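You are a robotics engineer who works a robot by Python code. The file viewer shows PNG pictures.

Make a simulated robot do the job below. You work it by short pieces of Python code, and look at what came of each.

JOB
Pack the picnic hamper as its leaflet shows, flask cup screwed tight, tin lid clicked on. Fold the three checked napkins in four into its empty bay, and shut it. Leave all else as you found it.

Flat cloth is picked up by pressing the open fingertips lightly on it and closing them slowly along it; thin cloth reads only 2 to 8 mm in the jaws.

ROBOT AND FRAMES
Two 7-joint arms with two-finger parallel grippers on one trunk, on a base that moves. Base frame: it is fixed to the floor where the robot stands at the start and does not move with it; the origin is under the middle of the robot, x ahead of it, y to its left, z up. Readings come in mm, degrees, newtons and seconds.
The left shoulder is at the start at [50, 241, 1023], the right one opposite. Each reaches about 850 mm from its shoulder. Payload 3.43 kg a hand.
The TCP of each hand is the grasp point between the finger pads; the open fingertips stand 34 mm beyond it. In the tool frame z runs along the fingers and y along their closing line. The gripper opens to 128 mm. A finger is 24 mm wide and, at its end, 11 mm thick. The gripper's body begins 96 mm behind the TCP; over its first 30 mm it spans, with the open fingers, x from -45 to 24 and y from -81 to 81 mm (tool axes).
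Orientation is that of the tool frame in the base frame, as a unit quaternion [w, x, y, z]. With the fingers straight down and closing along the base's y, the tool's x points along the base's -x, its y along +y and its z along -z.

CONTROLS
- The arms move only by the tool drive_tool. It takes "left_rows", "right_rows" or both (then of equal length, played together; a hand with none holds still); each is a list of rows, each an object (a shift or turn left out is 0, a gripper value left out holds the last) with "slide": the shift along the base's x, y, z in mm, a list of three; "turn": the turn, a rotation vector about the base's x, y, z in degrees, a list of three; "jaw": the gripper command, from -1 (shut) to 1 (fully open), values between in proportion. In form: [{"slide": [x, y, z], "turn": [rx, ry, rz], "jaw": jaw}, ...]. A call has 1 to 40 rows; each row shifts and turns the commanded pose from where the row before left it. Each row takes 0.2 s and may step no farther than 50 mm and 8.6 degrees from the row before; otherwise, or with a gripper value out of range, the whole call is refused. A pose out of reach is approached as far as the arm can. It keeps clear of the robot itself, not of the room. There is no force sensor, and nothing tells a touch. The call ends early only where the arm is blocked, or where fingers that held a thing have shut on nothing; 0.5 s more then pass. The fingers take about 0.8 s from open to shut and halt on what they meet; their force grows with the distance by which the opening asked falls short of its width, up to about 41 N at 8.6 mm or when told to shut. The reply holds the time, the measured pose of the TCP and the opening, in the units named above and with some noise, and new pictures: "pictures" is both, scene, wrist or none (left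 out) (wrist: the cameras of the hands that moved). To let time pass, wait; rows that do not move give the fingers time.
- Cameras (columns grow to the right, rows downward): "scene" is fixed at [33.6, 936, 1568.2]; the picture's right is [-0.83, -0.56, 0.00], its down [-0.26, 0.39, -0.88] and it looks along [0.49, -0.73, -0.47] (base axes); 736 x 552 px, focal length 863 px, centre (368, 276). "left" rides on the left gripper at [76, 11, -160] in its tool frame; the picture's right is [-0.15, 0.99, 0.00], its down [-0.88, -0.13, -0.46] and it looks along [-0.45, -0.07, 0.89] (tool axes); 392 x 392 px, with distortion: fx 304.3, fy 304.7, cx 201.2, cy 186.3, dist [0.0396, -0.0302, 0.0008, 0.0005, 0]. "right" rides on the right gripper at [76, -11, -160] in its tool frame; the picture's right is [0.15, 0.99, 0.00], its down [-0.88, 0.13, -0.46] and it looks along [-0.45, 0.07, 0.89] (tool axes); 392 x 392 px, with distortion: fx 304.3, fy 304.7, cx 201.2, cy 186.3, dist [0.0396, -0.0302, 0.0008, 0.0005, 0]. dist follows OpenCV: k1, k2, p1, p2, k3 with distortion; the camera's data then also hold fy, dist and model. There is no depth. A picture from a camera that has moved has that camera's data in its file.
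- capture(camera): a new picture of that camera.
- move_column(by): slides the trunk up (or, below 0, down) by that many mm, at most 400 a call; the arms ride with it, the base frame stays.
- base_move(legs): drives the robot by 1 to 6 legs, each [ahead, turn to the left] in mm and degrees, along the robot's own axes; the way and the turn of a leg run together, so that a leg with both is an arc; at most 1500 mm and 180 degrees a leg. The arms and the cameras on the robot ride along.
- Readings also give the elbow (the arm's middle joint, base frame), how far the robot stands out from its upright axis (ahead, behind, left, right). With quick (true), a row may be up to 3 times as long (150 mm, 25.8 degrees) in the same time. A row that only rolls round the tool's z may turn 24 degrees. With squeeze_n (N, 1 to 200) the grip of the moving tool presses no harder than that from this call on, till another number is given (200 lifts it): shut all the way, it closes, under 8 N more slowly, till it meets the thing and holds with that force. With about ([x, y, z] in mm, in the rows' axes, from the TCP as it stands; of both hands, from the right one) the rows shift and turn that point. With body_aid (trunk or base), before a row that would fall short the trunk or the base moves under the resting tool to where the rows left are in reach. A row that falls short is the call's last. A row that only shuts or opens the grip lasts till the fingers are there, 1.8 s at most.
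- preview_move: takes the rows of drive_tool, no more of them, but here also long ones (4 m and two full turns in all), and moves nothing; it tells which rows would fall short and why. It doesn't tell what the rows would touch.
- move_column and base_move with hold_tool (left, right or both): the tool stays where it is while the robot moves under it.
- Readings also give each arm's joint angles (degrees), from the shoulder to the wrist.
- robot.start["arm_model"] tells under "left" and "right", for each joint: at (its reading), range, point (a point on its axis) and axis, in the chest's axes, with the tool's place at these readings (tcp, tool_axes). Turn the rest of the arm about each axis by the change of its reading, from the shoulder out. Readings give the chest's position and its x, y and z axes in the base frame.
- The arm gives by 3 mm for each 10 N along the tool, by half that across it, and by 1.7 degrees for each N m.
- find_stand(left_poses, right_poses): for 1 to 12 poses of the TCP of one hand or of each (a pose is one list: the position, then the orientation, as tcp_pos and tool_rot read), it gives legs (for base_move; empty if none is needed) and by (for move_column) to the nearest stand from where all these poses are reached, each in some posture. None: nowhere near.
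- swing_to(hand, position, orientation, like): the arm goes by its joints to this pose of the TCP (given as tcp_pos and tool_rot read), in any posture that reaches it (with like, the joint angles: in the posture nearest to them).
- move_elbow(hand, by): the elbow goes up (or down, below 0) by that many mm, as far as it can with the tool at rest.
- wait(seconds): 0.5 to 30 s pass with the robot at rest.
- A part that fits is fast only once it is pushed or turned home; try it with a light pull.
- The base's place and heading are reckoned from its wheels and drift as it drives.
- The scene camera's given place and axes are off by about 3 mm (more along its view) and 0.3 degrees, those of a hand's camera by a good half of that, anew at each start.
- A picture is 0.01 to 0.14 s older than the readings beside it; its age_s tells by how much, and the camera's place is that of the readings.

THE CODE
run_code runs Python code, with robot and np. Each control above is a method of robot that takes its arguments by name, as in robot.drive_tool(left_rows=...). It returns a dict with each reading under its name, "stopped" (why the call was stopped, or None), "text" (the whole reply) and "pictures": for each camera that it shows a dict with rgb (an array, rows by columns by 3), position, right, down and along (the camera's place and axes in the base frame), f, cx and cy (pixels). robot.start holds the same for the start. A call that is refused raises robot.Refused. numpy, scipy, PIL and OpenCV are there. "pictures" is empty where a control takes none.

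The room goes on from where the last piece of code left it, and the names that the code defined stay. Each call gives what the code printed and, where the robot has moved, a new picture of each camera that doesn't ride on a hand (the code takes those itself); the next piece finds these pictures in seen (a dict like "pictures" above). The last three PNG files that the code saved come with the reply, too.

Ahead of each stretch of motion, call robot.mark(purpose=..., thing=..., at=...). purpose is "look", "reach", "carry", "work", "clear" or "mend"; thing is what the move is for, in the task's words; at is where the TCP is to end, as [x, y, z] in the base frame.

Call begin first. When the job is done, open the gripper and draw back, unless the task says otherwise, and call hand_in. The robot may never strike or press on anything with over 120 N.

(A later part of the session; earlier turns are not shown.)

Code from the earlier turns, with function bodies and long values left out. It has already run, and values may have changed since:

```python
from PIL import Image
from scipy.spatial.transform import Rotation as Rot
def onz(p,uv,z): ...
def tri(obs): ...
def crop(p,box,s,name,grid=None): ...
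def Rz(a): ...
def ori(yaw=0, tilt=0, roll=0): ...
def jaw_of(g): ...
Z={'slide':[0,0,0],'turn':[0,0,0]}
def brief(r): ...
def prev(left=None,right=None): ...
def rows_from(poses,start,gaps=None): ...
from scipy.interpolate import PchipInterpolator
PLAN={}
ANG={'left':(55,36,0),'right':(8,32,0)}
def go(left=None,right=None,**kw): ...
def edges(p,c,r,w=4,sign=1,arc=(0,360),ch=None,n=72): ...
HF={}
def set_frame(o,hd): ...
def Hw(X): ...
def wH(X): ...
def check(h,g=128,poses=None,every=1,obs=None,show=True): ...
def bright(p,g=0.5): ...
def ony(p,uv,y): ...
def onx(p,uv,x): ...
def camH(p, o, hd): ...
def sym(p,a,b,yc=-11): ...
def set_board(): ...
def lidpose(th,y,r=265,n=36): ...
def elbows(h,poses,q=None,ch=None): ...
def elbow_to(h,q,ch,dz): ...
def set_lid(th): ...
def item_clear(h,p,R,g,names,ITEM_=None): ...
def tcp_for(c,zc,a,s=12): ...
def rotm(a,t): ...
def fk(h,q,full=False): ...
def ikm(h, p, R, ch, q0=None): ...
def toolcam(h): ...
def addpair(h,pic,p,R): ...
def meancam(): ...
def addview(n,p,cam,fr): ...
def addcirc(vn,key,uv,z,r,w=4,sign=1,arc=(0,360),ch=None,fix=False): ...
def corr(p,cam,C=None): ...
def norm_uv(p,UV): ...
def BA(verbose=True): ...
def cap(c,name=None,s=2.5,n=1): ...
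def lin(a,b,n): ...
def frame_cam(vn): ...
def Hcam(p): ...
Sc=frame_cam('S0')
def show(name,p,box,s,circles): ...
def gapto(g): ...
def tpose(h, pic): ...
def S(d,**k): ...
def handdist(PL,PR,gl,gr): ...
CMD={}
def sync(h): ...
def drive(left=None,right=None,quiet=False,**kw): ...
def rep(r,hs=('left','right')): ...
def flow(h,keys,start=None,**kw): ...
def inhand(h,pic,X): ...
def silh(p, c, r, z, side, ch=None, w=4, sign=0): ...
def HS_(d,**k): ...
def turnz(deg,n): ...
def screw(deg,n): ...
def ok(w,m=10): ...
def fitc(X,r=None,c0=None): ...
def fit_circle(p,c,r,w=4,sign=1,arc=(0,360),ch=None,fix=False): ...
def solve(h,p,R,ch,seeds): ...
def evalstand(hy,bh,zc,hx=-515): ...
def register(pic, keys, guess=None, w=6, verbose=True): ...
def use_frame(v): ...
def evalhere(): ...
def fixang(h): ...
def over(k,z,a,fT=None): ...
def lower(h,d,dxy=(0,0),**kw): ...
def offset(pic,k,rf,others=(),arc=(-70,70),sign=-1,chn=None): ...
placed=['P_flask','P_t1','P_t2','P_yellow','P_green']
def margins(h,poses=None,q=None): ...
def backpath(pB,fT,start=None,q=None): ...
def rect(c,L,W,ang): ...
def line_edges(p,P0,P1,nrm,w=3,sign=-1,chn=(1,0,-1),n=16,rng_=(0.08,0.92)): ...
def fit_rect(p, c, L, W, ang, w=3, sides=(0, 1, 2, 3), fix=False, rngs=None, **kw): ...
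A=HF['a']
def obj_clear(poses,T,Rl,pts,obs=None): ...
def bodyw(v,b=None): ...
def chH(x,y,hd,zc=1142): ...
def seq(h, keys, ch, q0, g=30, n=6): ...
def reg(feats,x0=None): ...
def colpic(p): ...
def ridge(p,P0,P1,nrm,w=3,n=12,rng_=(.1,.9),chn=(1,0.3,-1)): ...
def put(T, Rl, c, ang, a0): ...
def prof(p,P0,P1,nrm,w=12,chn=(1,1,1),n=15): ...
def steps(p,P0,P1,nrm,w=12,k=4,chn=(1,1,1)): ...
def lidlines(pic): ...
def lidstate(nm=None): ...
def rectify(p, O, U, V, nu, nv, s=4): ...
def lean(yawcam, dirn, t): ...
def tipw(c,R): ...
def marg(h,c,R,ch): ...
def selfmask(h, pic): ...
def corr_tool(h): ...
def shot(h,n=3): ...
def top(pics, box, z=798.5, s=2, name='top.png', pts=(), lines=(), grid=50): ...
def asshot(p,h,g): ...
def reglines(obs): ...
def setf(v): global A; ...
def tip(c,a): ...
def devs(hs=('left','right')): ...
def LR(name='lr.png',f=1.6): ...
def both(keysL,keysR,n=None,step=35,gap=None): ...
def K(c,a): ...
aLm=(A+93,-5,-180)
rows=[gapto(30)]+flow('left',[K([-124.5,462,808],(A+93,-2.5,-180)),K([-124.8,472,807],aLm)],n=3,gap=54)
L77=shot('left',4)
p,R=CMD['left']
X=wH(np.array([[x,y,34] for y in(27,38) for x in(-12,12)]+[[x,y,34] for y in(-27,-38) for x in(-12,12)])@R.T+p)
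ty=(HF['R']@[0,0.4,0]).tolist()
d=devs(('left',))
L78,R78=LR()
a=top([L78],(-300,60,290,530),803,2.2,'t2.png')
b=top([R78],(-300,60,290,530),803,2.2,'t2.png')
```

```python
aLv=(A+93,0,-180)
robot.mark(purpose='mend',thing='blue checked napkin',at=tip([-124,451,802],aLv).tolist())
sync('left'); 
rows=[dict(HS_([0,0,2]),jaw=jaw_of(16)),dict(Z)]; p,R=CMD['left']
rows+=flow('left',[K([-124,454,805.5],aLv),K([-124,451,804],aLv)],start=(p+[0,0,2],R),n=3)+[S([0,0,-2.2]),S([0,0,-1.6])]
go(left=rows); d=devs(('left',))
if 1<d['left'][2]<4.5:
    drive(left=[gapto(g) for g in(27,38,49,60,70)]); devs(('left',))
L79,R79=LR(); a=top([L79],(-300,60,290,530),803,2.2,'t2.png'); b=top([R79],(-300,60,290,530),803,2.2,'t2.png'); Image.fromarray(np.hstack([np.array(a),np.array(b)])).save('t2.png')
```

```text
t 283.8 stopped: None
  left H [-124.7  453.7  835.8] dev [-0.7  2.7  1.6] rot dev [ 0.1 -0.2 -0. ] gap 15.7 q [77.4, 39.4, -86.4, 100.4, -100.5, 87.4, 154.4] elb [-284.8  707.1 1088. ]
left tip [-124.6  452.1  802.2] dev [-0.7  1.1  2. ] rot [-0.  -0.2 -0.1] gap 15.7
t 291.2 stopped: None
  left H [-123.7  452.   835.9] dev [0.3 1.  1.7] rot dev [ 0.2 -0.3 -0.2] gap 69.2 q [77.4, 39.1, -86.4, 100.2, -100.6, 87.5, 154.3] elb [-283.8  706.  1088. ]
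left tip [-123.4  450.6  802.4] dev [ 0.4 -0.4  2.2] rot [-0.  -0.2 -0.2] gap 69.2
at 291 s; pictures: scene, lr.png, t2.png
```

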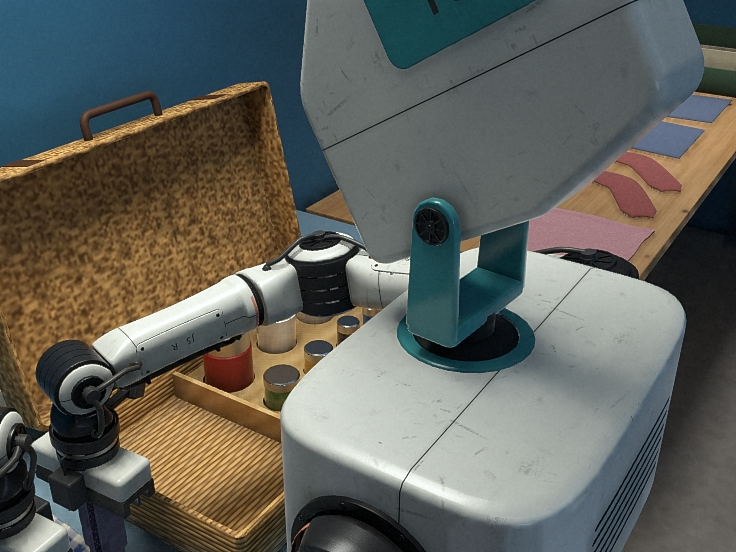

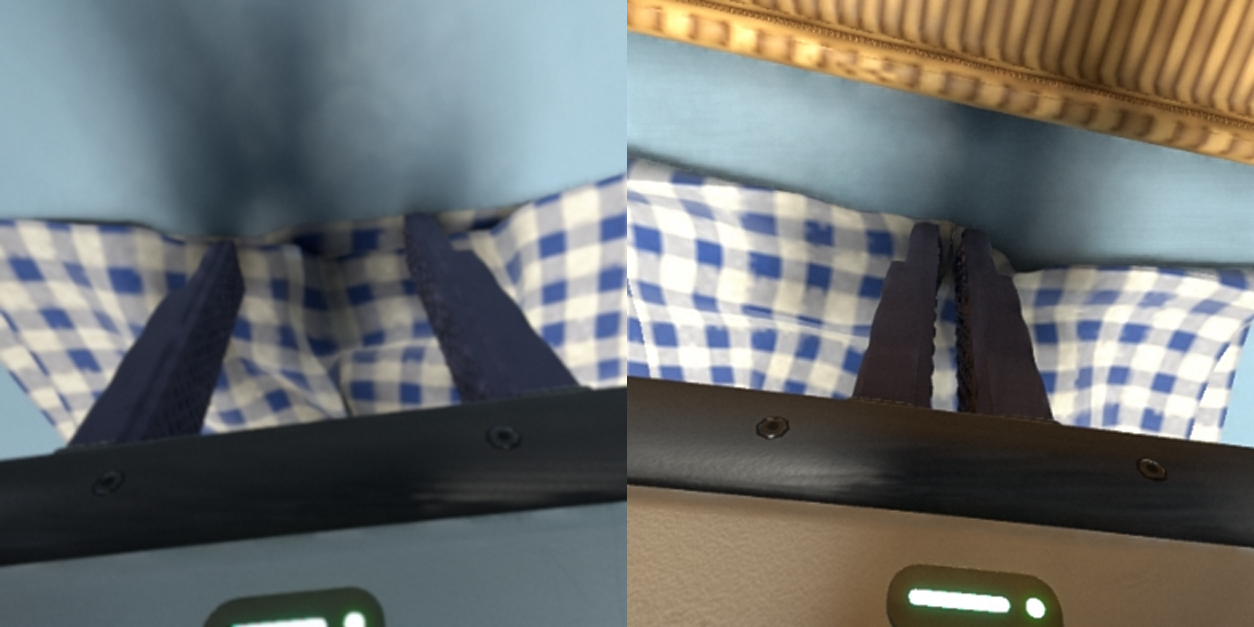

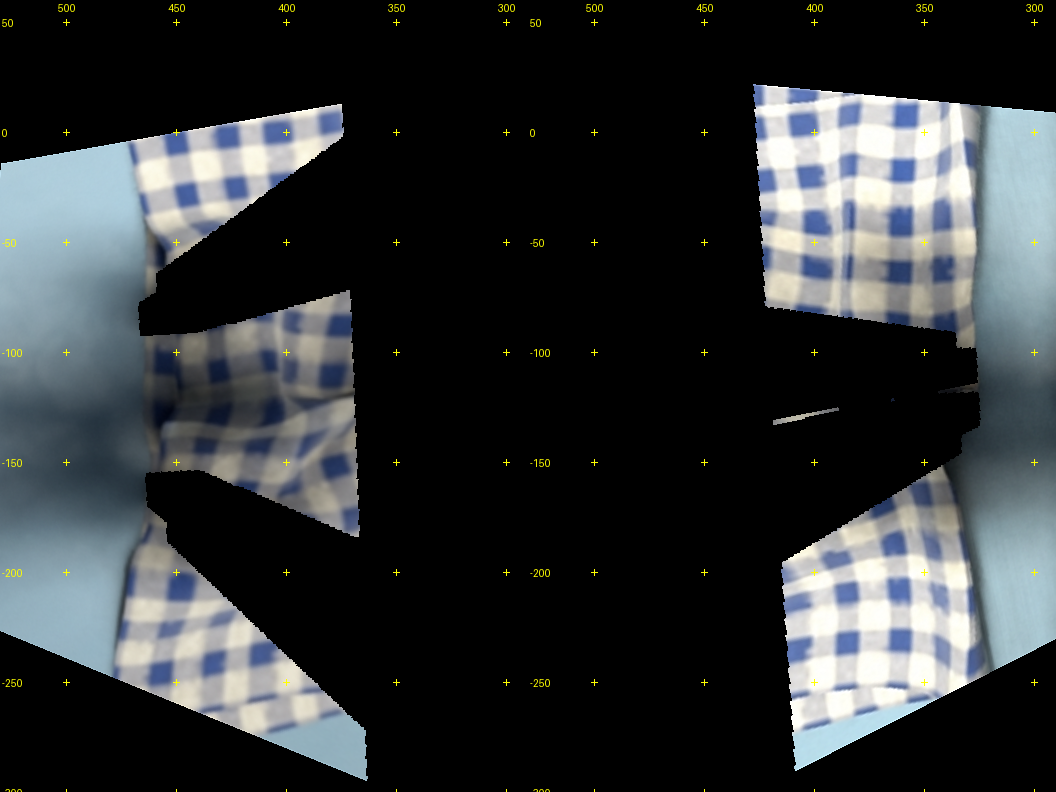

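```python
robot.mark(purpose='mend',thing='blue checked napkin',at=tip([-124,448,830],aLv).tolist())
drive(left=[HS_([0,7,0]),HS_([0,7,0]),HS_([0,6,0]),dict(Z),HS_([0,0,14]),HS_([0,-12,16])])
L80,R80=LR(); a=top([L80],(-300,60,290,530),803,2.2,'t2.png'); b=top([R80],(-300,60,290,530),803,2.2,'t2.png'); Image.fromarray(np.hstack([np.array(a),np.array(b)])).save('t2.png')
```

```text
t 292.9 stopped: None
  left H [-124.9  460.7  860.5] dev [-0.9  1.7 -3.7] rot dev [ 0.3  0.  -0.1] gap 69.7 q [80.8, 40.6, -86.2, 101.5, -97.3, 89.5, 154.0] elb [-286.7  712.1 1103. ]
at 293 s; pictures: scene, lr.png, t2.png
```

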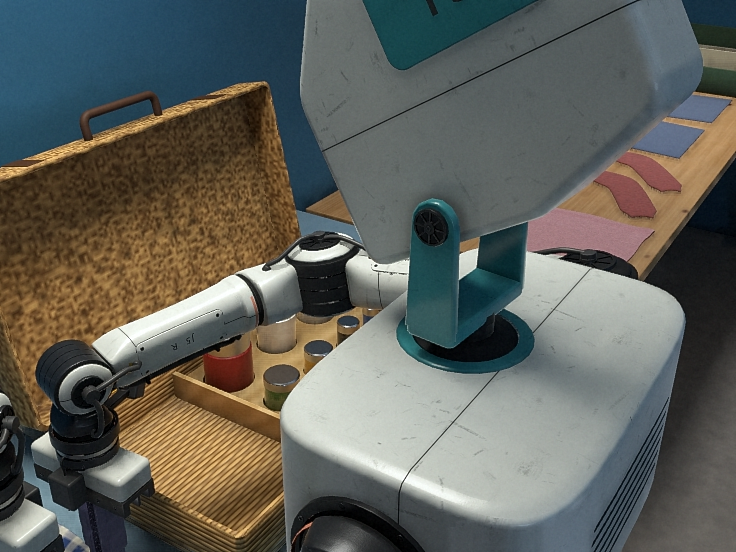

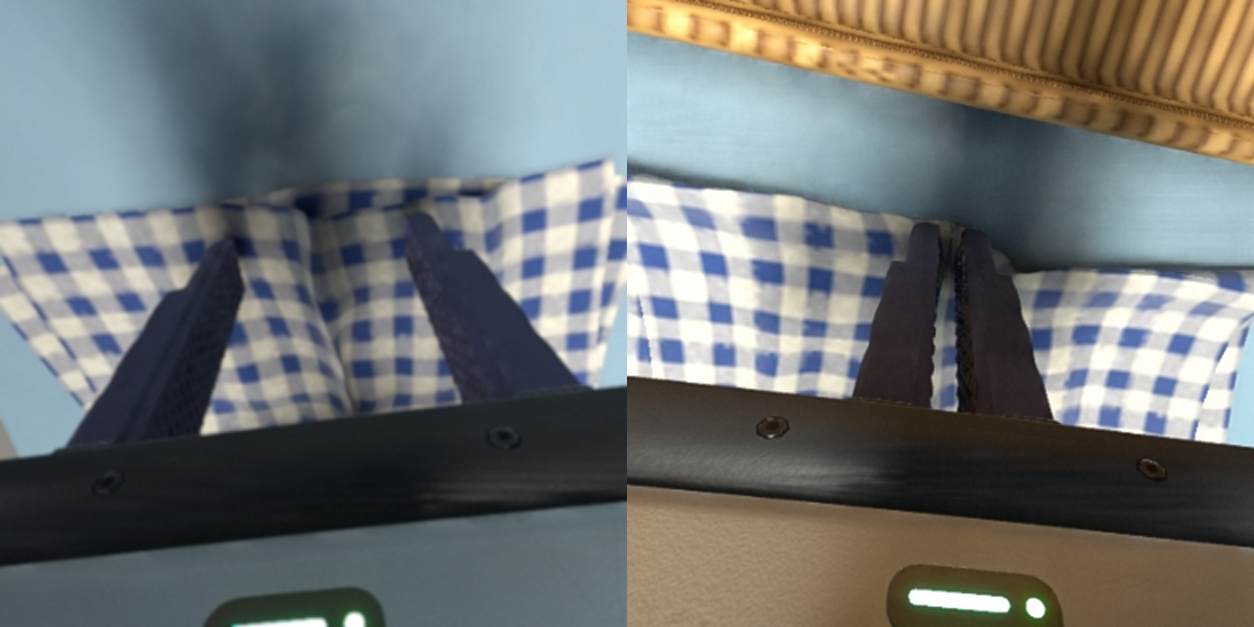

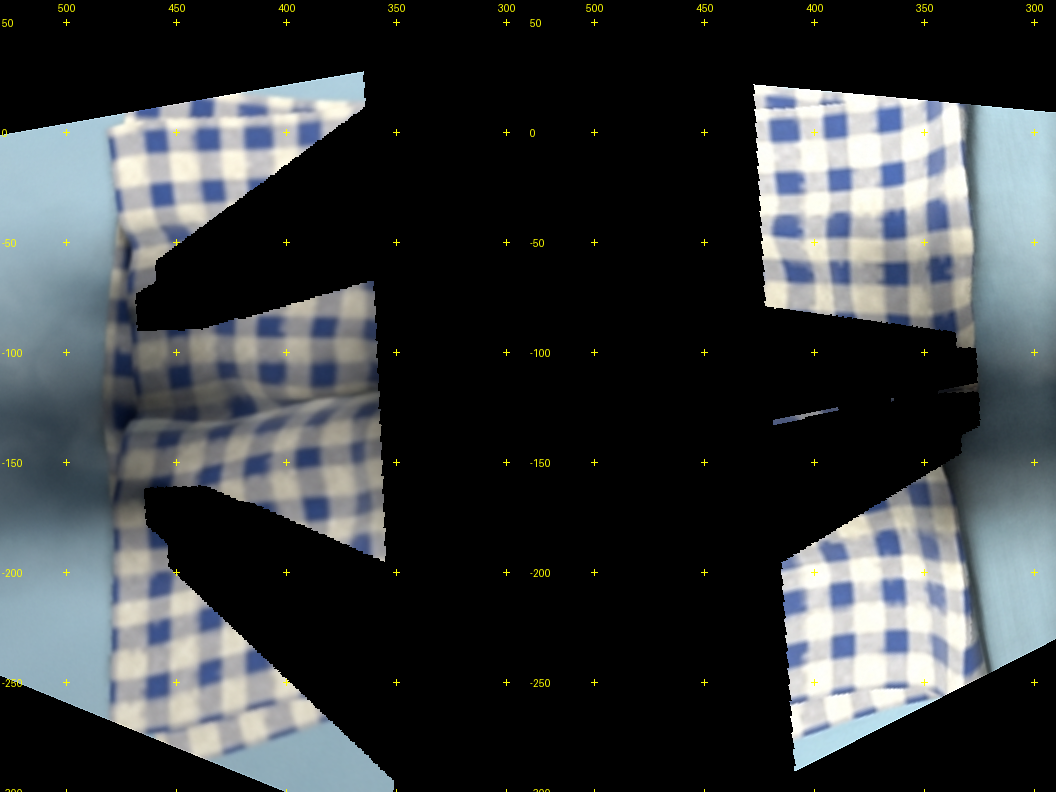

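```python
ANG['left']=aLv; fixang('left')
aLm=(A+93,-5,-180)
robot.mark(purpose='mend',thing='blue checked napkin',at=tip([-127,469.5,803],aLm).tolist())
rows=flow('left',[K([-127,469,814],aLm),K([-127,469.7,806.5],aLm)],n=3,gap=54)+[dict(HS_([0,0,-3]),turn=ty),HS_([0,0,-2.4]),HS_([0,0,-1.3])]
go(left=rows); d=devs(('left',)); L81=shot('left',4); crop(bright(L81,.6),(100,80,310,220),4,'l81.png',grid=10)
```

```text
t 294.5 stopped: None
  left H [-128.   474.1  836.1] dev [-0.8  1.5  2.4] rot dev [ 0.2  0.  -0.1] gap 53.8 q [76.5, 45.7, -85.3, 102.2, -97.4, 83.2, 149.4] elb [-307.2  733.6 1089. ]
left tip [-128.   469.6  802.8] dev [-0.8 -0.1  3. ] rot [ 0.1  0.  -0.2] gap 53.8
at 295 s; pictures: scene, l81.png
```

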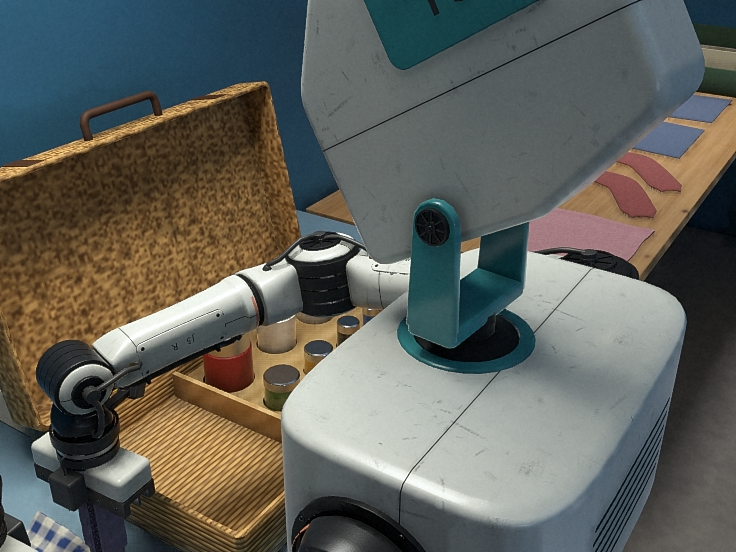

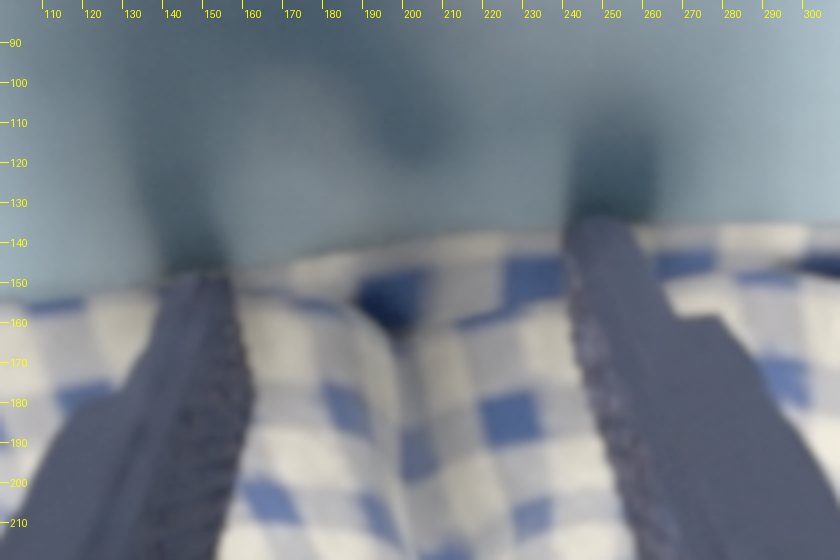

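```python
drive(left=[gapto(g) for g in(45,36,27,19,13)]+[{'jaw':-1}]); devs()
L82,R82=LR(); a=top([L82],(-300,60,290,530),803,2.2,'t2.png'); b=top([R82],(-300,60,290,530),803,2.2,'t2.png'); Image.fromarray(np.hstack([np.array(a),np.array(b)])).save('t2.png')
```

```text
t 302.1 stopped: None
  left H [-128.1  473.8  836.2] dev [-0.9  1.2  2.5] rot dev [ 0.   0.2 -0.1] gap 3.6 q [76.5, 45.6, -85.2, 102.0, -97.1, 83.3, 149.3] elb [-306.2  733.5 1089. ]
left tip [-128.1  469.3  802.9] dev [-0.7 -0.4  3.1] rot [-0.   0.3 -0.1] gap 3.6
right tip [-116.5  339.2  803.6] dev [0.8 0.2 3.3] rot [ 0.1 -0.4 -0.1] gap 8.4
at 302 s; pictures: scene, lr.png, t2.png
```

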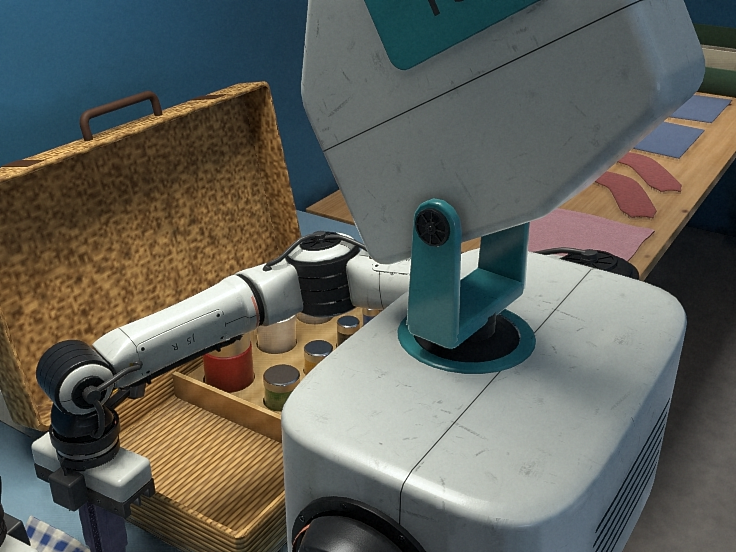

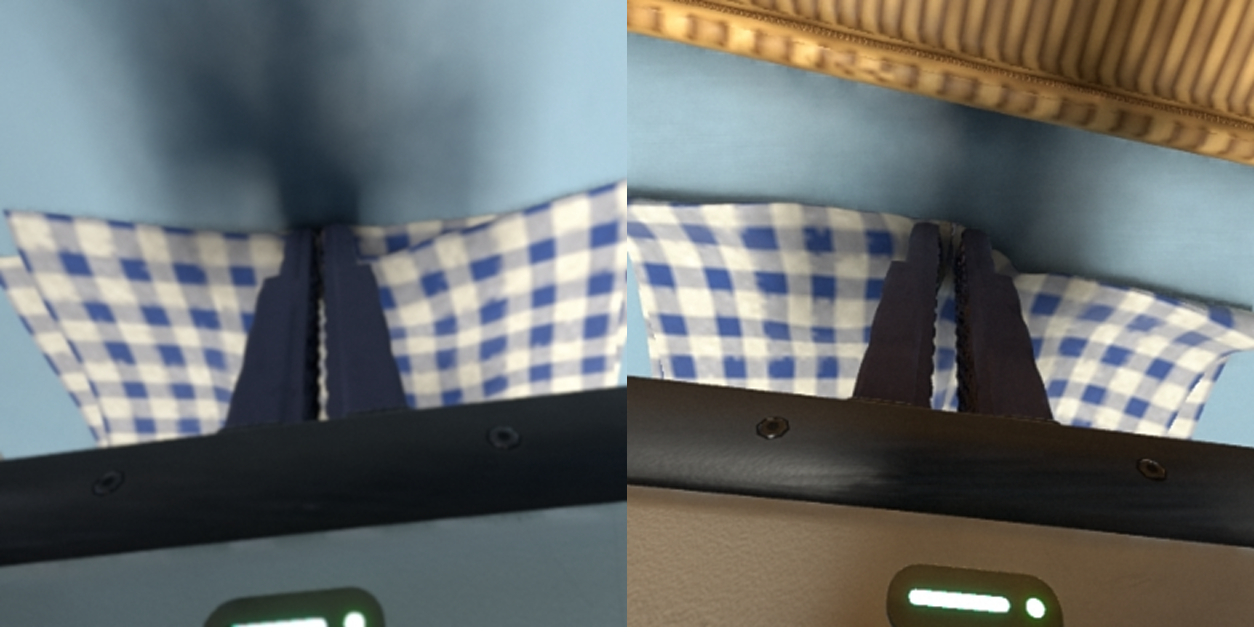

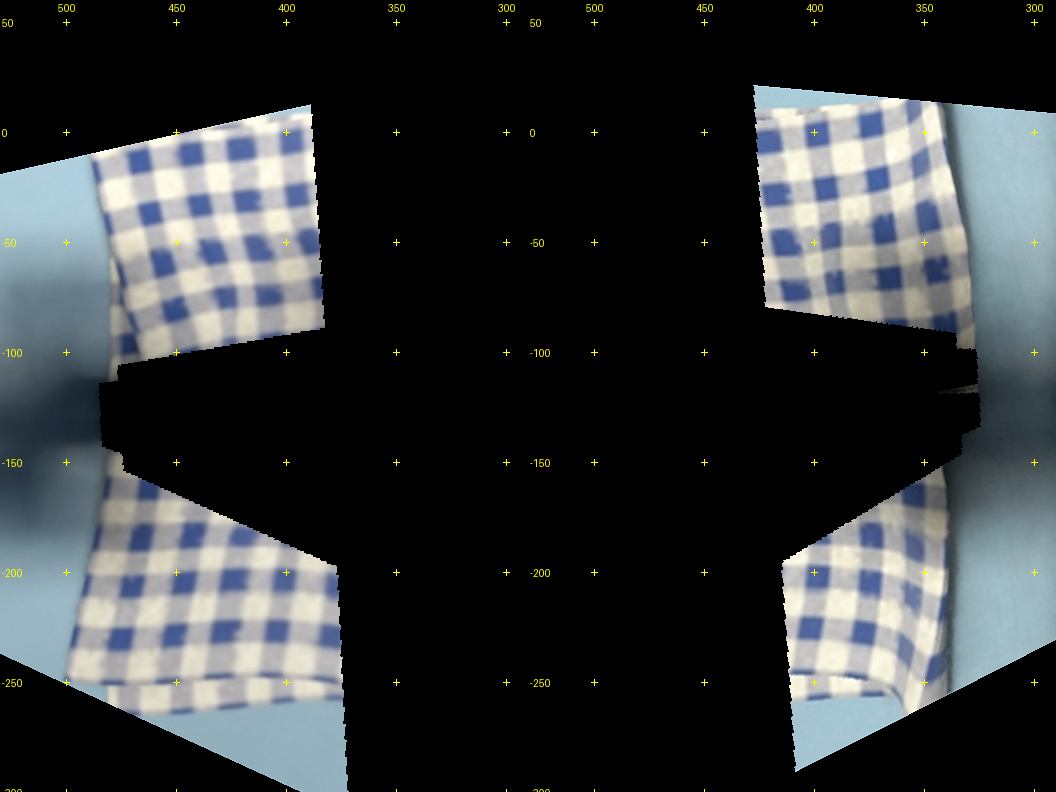

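```python
def tipH(h): p,R=CMD[h]; return wH(p+34*R[:,2])
def flow2(keys,step=35,astep=8,n=None,gap=None):
    # keys: {hand:[(tip in H, R)...]}, the same number for each hand; one common clock, fingertips interpolated
    hs=list(keys); Ks={}
    for h in hs:
        R0=CMD[h][1]; rv=[np.zeros(3)]
        for c,R in keys[h]:
            v=Rot.from_matrix(R@R0.T).as_rotvec(degrees=True); m=np.linalg.norm(v)
            if m>1 and np.linalg.norm(v-360*v/m-rv[-1])<np.linalg.norm(v-rv[-1]): v=v-360*v/m
            rv.append(v)
        Ks[h]=np.c_[np.array([tipH(h)]+[np.array(c,float) for c,R in keys[h]]),np.array(rv)]
    cost=lambda D:np.maximum(np.linalg.norm(D[:,:3],axis=1)/step,np.linalg.norm(D[:,3:],axis=1)/astep)
    t=np.r_[0,np.cumsum(np.maximum(np.max([cost(np.diff(Ks[h],axis=0)) for h in hs],0),1e-3))]
    f={h:PchipInterpolator(t,Ks[h]) for h in hs}; T=np.linspace(0,t[-1],400)
    s=np.r_[0,np.cumsum(np.max([cost(np.diff(f[h](T),axis=0)) for h in hs],0)+1e-9)]
    N=max(int(np.ceil(s[-1]-1e-6)),n or 1); tt=np.interp(np.linspace(0,s[-1],N+1)[1:],s,T); out={}
    for h in hs:
        P=[]
        for q in f[h](tt):
            R=Rot.from_rotvec(q[3:],degrees=True).as_matrix()@CMD[h][1]; P.append((Hw(q[:3])-34*R[:,2],R))
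        PLAN[h]=P; g=gap.get(h) if isinstance(gap,dict) else gap; out[h]=rows_from(P,CMD[h],None if g is None else [g]*N)
    return out
def HR_(ax,deg): return Rot.from_rotvec(HF['R']@np.array(ax,float)*deg,degrees=True).as_matrix()
def vet(rows,g=4,verbose=True):
    for h in rows:
        w=check(h,g,show=False); k=sorted(w,key=lambda k:w[k][0])[:3]; print(h,len(rows[h]),{x:w[x] for x in k},'margins',min(margins(h)[0]),margins(h)[1].round(),'items',min(item_clear(h,p,R,g,placed) for p,R in PLAN[h]))
    o={h:(PLAN[h] if h in rows else [CMD[h]]) for h in('left','right')}; print('hands',min(handdist(o['left'],o['right'],g,g)))
    good=True
    if max(len(r) for r in rows.values())<=40: good='every row' in prev(rows.get('left'),rows.get('right'))['text']
    return good
def run(rows,**kw):
    r=drive(rows.get('left'),rows.get('right'),**kw)
    for h in rows: fixang(h)
    return r
RL0,RR0=CMD['left'][1],CMD['right'][1]; tl,tr=tipH('left'),tipH('right'); SP=np.linalg.norm((tl-tr)[:2])+0.5; ang0=np.degrees(np.arctan2(*(tl-tr)[1::-1])); print(SP,ang0,tl,tr)
def pair(x,y,z,ang,t):
    u=np.array([np.cos(np.radians(ang)),np.sin(np.radians(ang)),0])*SP/2; Q=HR_([0,1,0],-t)@Rz(ang-ang0)
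    return (np.array([x,y,z])+u,Q@RL0),(np.array([x,y,z+1])-u,Q@RR0)
def pairs(L): P=[pair(*a) for a in L]; return {'left':[p[0] for p in P],'right':[p[1] for p in P]}
c0=(tl+tr)/2
rows=flow2(pairs([(c0[0],c0[1],835,ang0,0),(c0[0]+8,c0[1]-10,950,ang0,3),(-85,345,1030,93,8),(-30,215,1035,90,14),(5,160,1000,90,17),(12,158,962,90,18)]),step=30)
good=vet(rows)
```

```text
131.56215593903255 94.26036529073943 [-127.2  469.7  799.8] [-117.5  339.   800.3]
left 18 {'table': (29, 0), 'lid': (63, 17), 'leftw': (90, 17)} margins 13 [  96.   -1.  -84.   60. -101.   85.  149.] items 181
right 18 {'table': (31, 0), 'leftw': (49, 0), 'lid': (64, 17)} margins 12 [  95.   35.  -83.   85. -101.   89.  140.] items 60
hands 52
every row is in reach
at 302 s; pictures: scene
```

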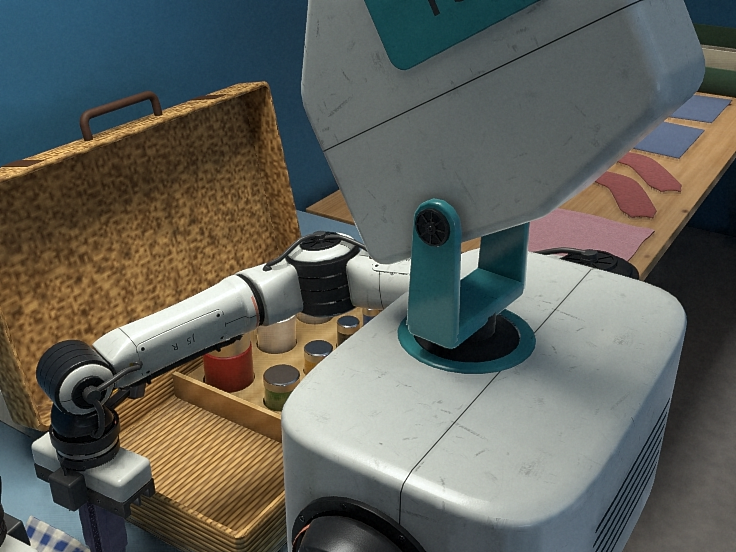

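```python
carry=[(c0[0],c0[1],835,ang0,0),(c0[0]+8,c0[1]-8,955,ang0,3),(-85,348,1040,93,8),(-30,205,1042,90,14),(3,159,1010,90,17),(10,158,968,90,18)]
lay=[(-12,158,948,90,18),(-55,158,918,90,17),(-100,158,878,90,15),(-130,158,840,90,13),(-145,158,820,90,12)]
rows=flow2(pairs(carry+lay),step=30); good=vet(rows)
rows=flow2(pairs(carry),step=28); good=vet(rows) and good
if good:
    robot.mark(purpose='carry',thing='blue checked napkin',at=Hw([-150,93,855]).tolist())
    run(rows); L83,R83=LR()
```

```text
left 25 {'table': (19, 24), 'leftw': (22, 24), 'front': (57, 24)} margins 2 [  66.    6.  -75.   95. -124.   97.  170.] items 178
right 25 {'div': (20, 23), 'table': (21, 24), 'insert': (28, 24)} margins 11 [  80.   50.  -90.  119. -110.   82.  161.] items 51
hands 52
every row is in reach
left 19 {'table': (29, 0), 'lid': (66, 18), 'leftw': (96, 18)} margins 12 [  97.   -1.  -84.   60. -100.   86.  150.] items 182
right 19 {'table': (31, 0), 'leftw': (49, 0), 'lid': (67, 18)} margins 12 [  95.   36.  -82.   86. -100.   89.  140.] items 64
hands 52
every row is in reach
t 306.4 stopped: None
  left H [ -1.5 228.4 996.6] dev [-1.3  1.7 -3.7] rot dev [ 0.1 -0.1 -0.2] gap 2.5 q [96.9, -0.2, -85.3, 61.7, -99.3, 84.8, 150.3] elb [-225.4  503.7 1181. ]
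  right H [  -2.1   92.9 1001.1] dev [-1.6  0.7 -0.2] rot dev [0.3 0.3 0.3] gap 5.3 q [97.0, 36.2, -85.2, 86.3, -98.2, 87.5, 140.5] elb [-277.7 -123.3 1176. ]
at 307 s; pictures: scene, lr.png
```

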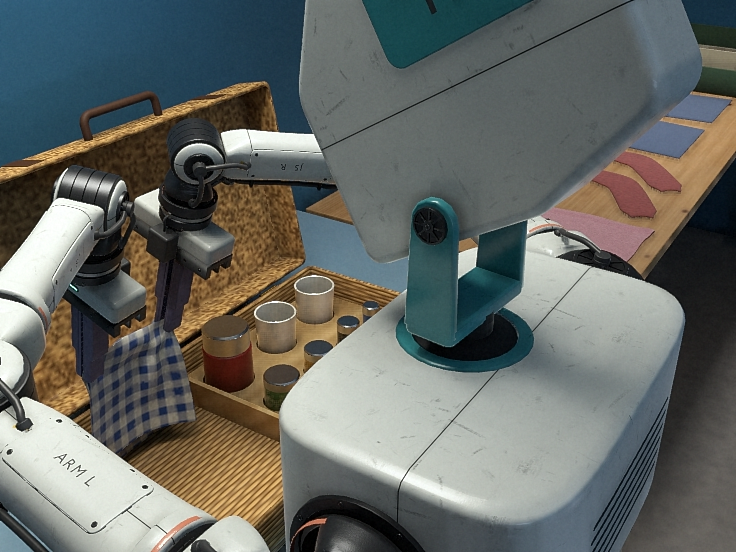

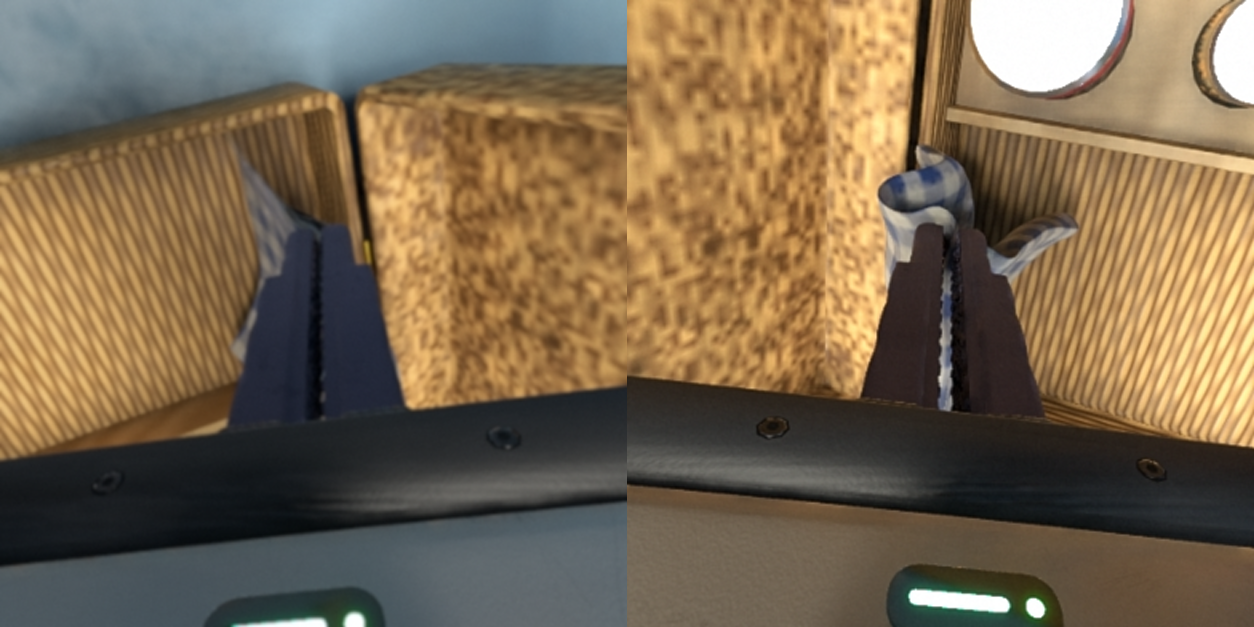

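```python
sync('left'); sync('right'); fixang('left'); fixang('right')
def scene():
    s=dict(Sc); s['rgb']=np.mean([robot.capture(camera='scene')['pictures']['scene']['rgb'] for i in range(3)],0).astype(np.uint8); return s
S83=scene(); crop(bright(S83,.7),(50,290,300,500),4,'s83.png',grid=10)
print(tri([(S83,(194,419)),(R83,(280,138))]),tri([(S83,(187,378)),(R83,(183,93))]))
print(tipH('left'),tipH('right'))
for uv in[(147,88),(148,222)]: print(onz(L83,uv,830))
print(onz(R83,(201,68),849),onz(R83,(390,102),849),onz(L83,(190,55),872),onz(L83,(0,110),872))
```

```text
(array([-35.2, 107.4, 834.9]), [3.0, 3.0]) (array([ 47.1,  63.7, 855.2]), [21.0, 21.0])
[  8.6 223.7 964.9] [  9.9  92.5 969.2]
[  1.7 246.6 830. ]
[-39.7  92.9 830. ]
[ 52.8  49.7 849. ] [-119.1   51.   849. ] [ 39.6 273.  872. ] [-115.9  267.   872. ]
at 307 s; pictures: s83.png
```

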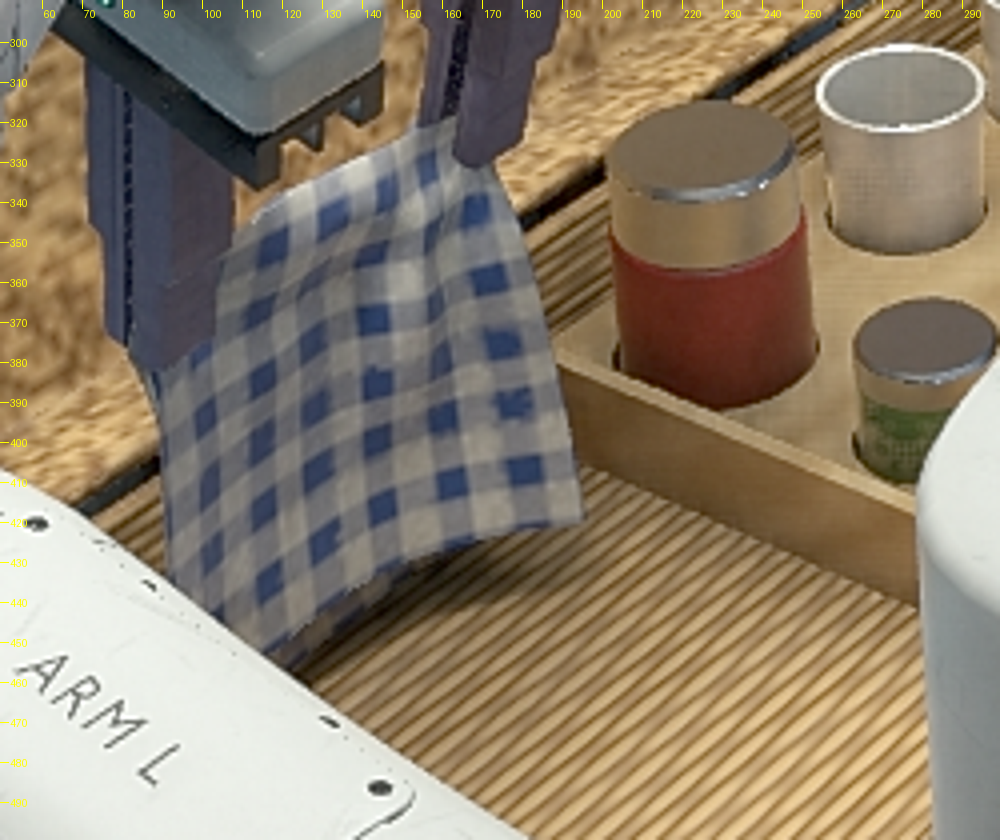

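```python
lay=[(-8,158,951,90,18),(-48,158,943,90,16),(-92,158,920,90,13),(-136,158,880,90,9),(-168,158,841,90,6),(-183,158,821,90,5)]
Kk=pairs(lay); Kk['left']=[(c,Rz(-6*min(1,i/3))@R) for i,(c,R) in enumerate(Kk['left'])]
rows=flow2(Kk,step=20); good=vet(rows)
if good:
    run(rows); L84,R84=LR(); S84=scene(); crop(bright(S84,.7),(50,340,330,552),3.6,'s84.png',grid=10)
```

```text
left 13 {'leftw': (20, 12), 'table': (21, 12), 'front': (42, 12)} margins 2 [  75.    8.  -84.   96. -108.   90.  170.] items 179
right 13 {'div': (20, 11), 'table': (23, 12), 'insert': (33, 11)} margins 10 [  84.   50.  -93.  120. -102.   84.  162.] items 56
hands 51
every row is in reach
t 310.4 stopped: None
  left H [-185.2  228.1  854.8] dev [0.2 1.1 0. ] rot dev [-0.   0.1  0.3] gap 2.5 q [82.8, 8.2, -91.9, 96.6, -101.3, 82.4, 172.3] elb [-225.4  549.7 1103. ]
  right H [-187.7   92.5  856.1] dev [-1.8  0.3  0.2] rot dev [-0.2 -0.8 -0. ] gap 5.3 q [81.9, 50.5, -91.1, 121.5, -103.7, 84.8, 162.6] elb [-328.  -183.2 1112. ]
at 311 s; pictures: scene, lr.png, s84.png
```

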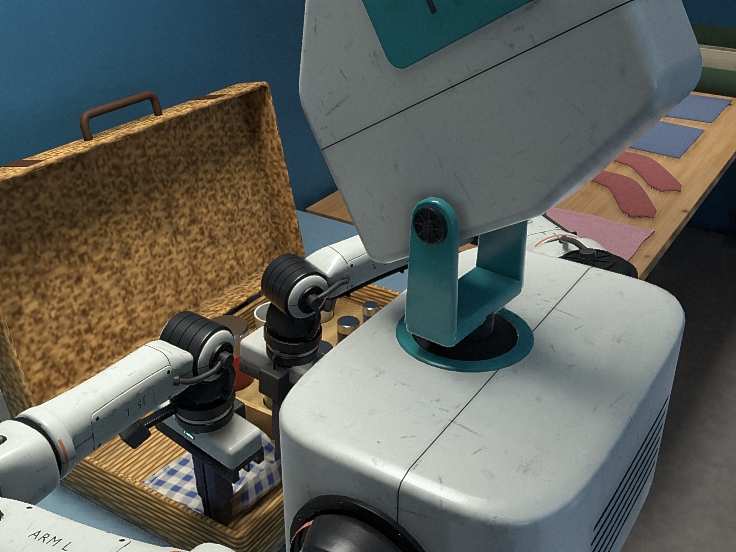

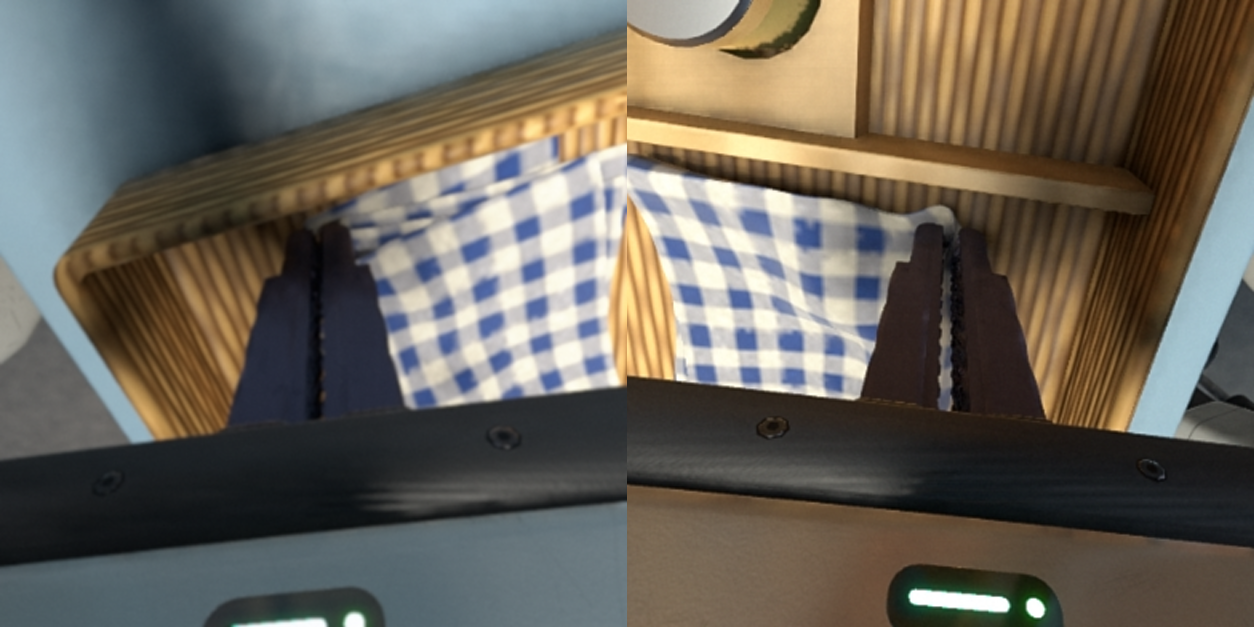

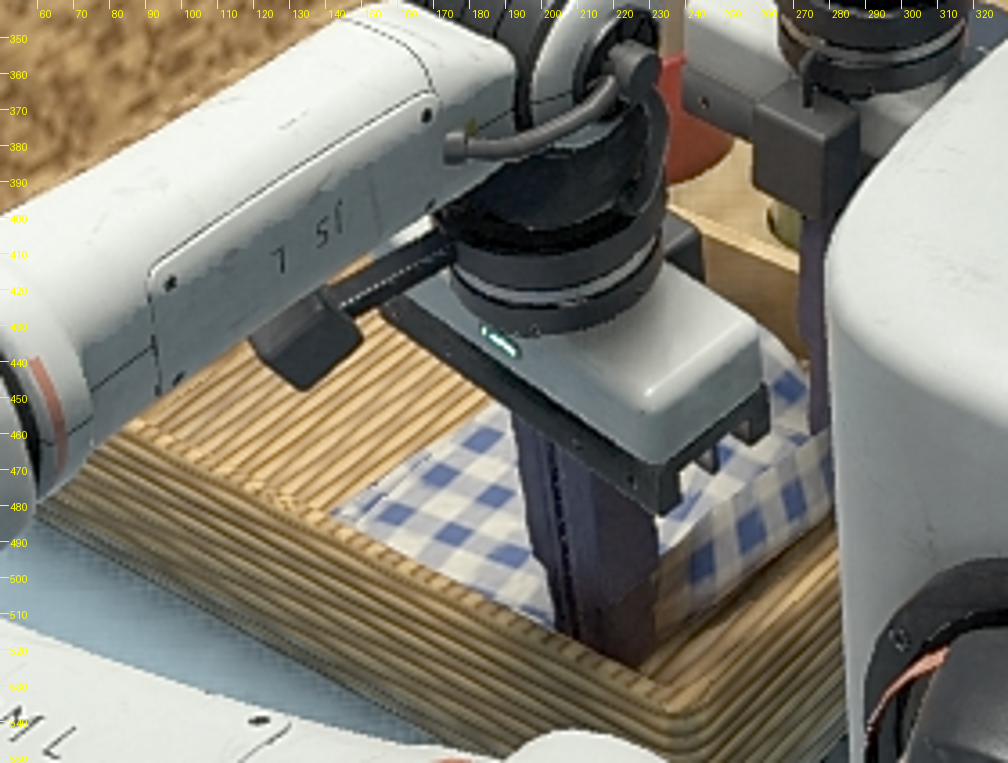

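```python
RLn,RRn=CMD['left'][1],CMD['right'][1]; tl,tr=tipH('left'),tipH('right')
Kk={'left':[(tl+[-20,0,12],Rz(-9)@RLn),(tl+[-24,0,60],Rz(-14)@RLn),([-165,250,945],ori(A+50,0,180))],
    'right':[(tr+[-20,0,12],Rz(3)@RRn),(tr+[-24,0,60],Rz(8)@RRn),([-140,70,950],ori(A-55,0,180))]}
rows=flow2(Kk,step=28,gap=26); good=vet(rows,26)
if good:
    robot.mark(purpose='clear',thing='blue checked napkin',at=PLAN['right'][-1][0].tolist())
    for h in rows: rows[h]=[gapto(26)]+rows[h]
    ANG['left']=(A+50,0,-180);ANG['right']=(A-55,0,180)
    run(rows); L85,R85=LR(); S85=scene(); crop(bright(S85,.7),(50,340,330,552),3.6,'s84.png',grid=10)
    BAY=[(np.array([[55,60],[55,265],[-249,265],[-249,60],[55,60]]),(0,255,0))]
    a=top([L85],(-280,60,30,290),815,2.2,'t2.png',lines=BAY); b=top([R85],(-280,60,30,290),815,2.2,'t2.png',lines=BAY); Image.fromarray(np.hstack([np.array(a),np.array(b)])).save('t2.png')
```

```text
left 7 {'front': (13, 0), 'leftw': (15, 0), 'table': (29, 0)} margins 5 [ 95.   7. -83.  88. -85.  98. 132.] items 194
right 7 {'front': (15, 0), 'div': (19, 1), 'table': (31, 0)} margins 10 [ 95.  47. -83. 104. -84. 100. 113.] items 82
hands 50
every row is in reach
t 317.6 stopped: None
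  left H [-165.3  252.1  978.9] dev [-0.3  2.1 -0.1] rot dev [-0.1 -0.   0. ] gap 25.5 q [95.0, 7.2, -83.0, 88.6, -85.3, 97.6, 132.4] elb [-224.5  544.6 1173. ]
  right H [-141.4   69.5  984.7] dev [-1.4 -0.5  0.7] rot dev [ 0.1 -0.3 -0. ] gap 26.3 q [94.8, 47.3, -82.0, 105.2, -84.0, 100.0, 113.3] elb [-314.7 -170.5 1165. ]
at 318 s; pictures: scene, lr.png, s84.png, t2.png
```

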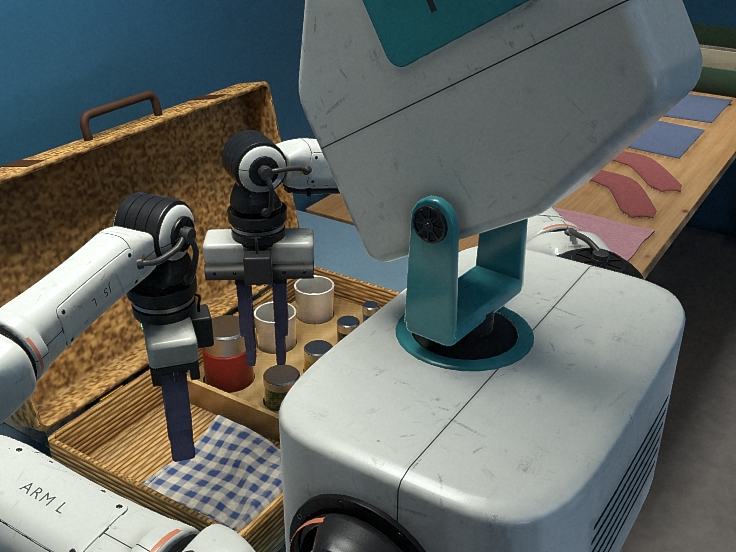

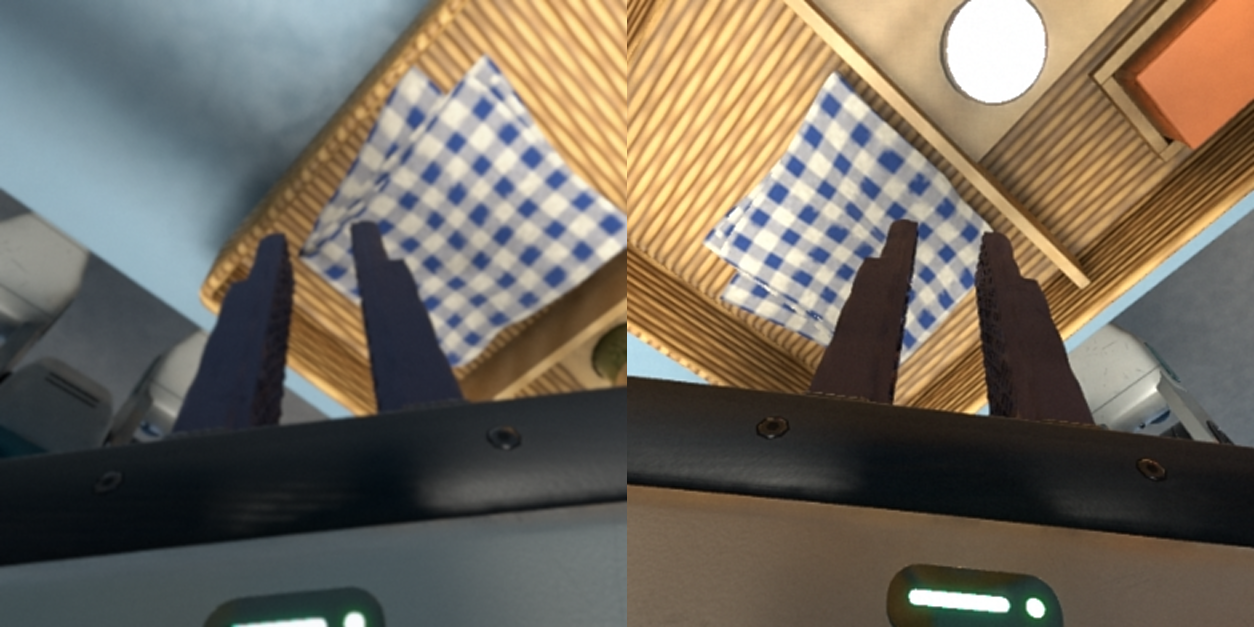

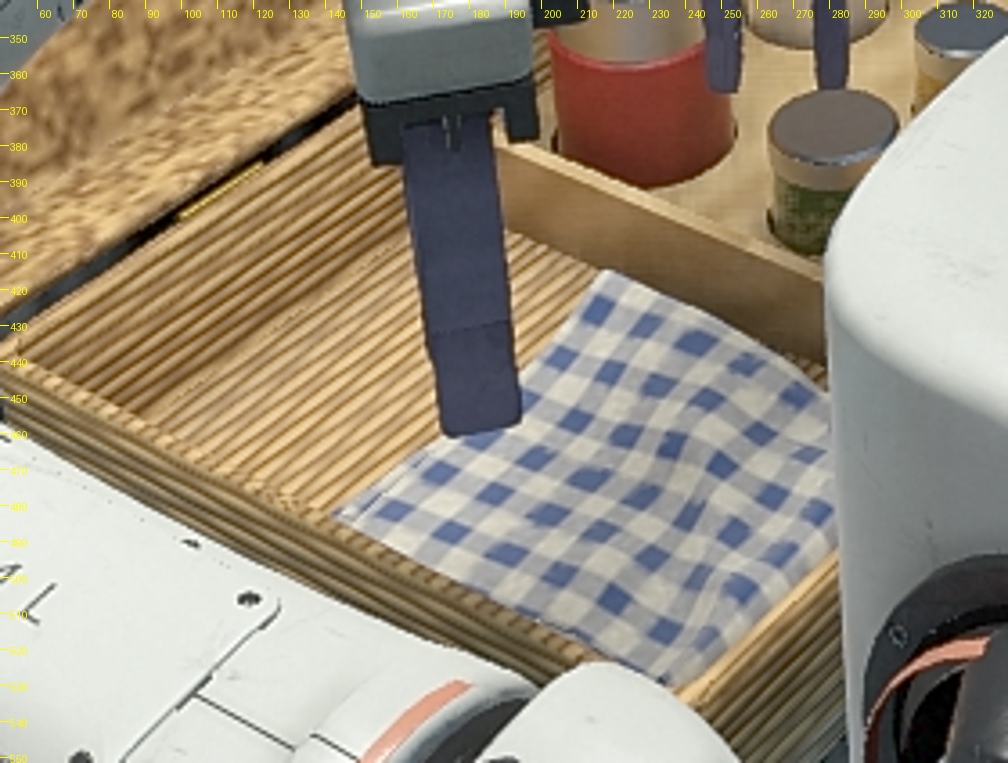

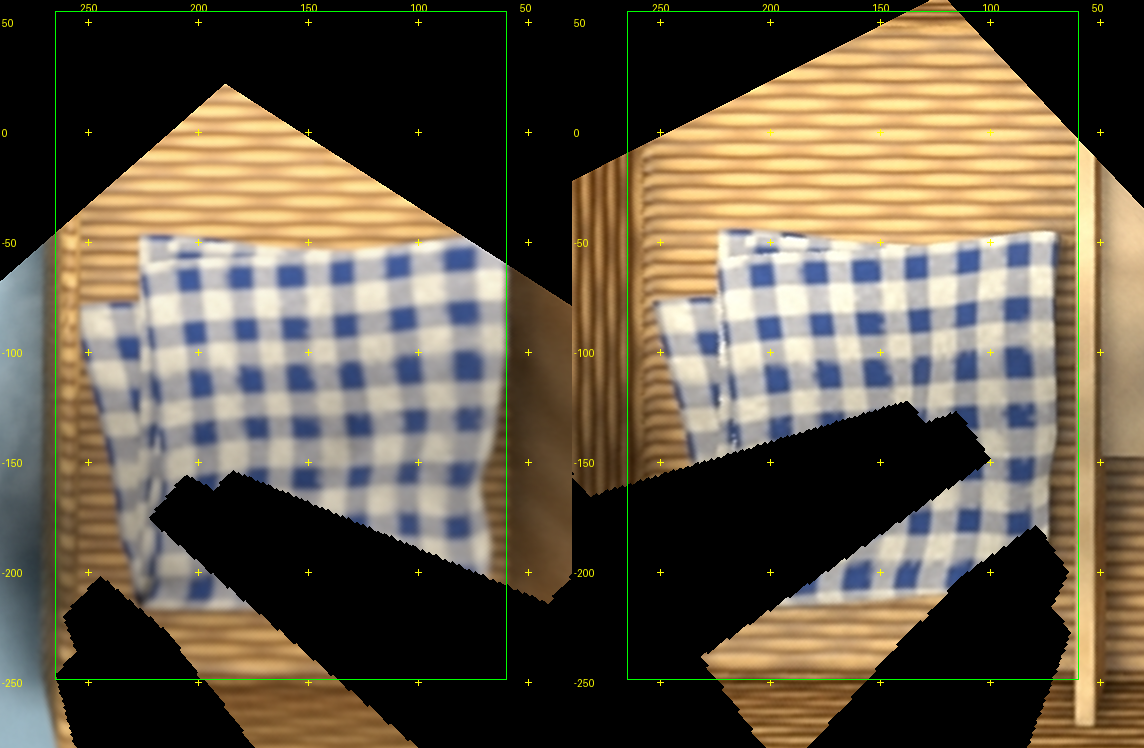

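```python
RLc=ori(A+4,0,180)
rows=flow2({'left':[([-105,277,905],ori(A+12,0,180)),([-92,279,860],RLc),([-92,279,816],RLc)]},step=28,gap=56)
good=vet(rows,56)
if good:
    robot.mark(purpose='mend',thing='blue checked napkin',at=Hw([-66,263,845]).tolist())
    rows['left']+=[S([0,0,-3]),S([0,0,-2]),S([0,0,-1.5])]; ANG['left']=(A+4,0,-180)
    run(rows); devs(('left',)); L86,R86=LR()
```

```text
left 9 {'leftw': (13, 6), 'table': (18, 8), 'lid': (84, 8)} margins 17 [ 83.   8. -91.  75. -96.  87.  71.] items 176
hands 53
every row is in reach
t 320.2 stopped: None
  left H [-91.9 280.7 843.5] dev [0.1 1.7 0. ] rot dev [ 0.1 -0.3  0.1] gap 55.7 q [82.7, 8.0, -91.3, 74.8, -96.8, 85.9, 71.7] elb [-225.4  548.7 1103. ]
left tip [-91.6 279.6 809.8] dev [0.3 0.6 0.3] rot [ 0.1 -0.3  0.1] gap 55.7
at 320 s; pictures: scene, lr.png
```

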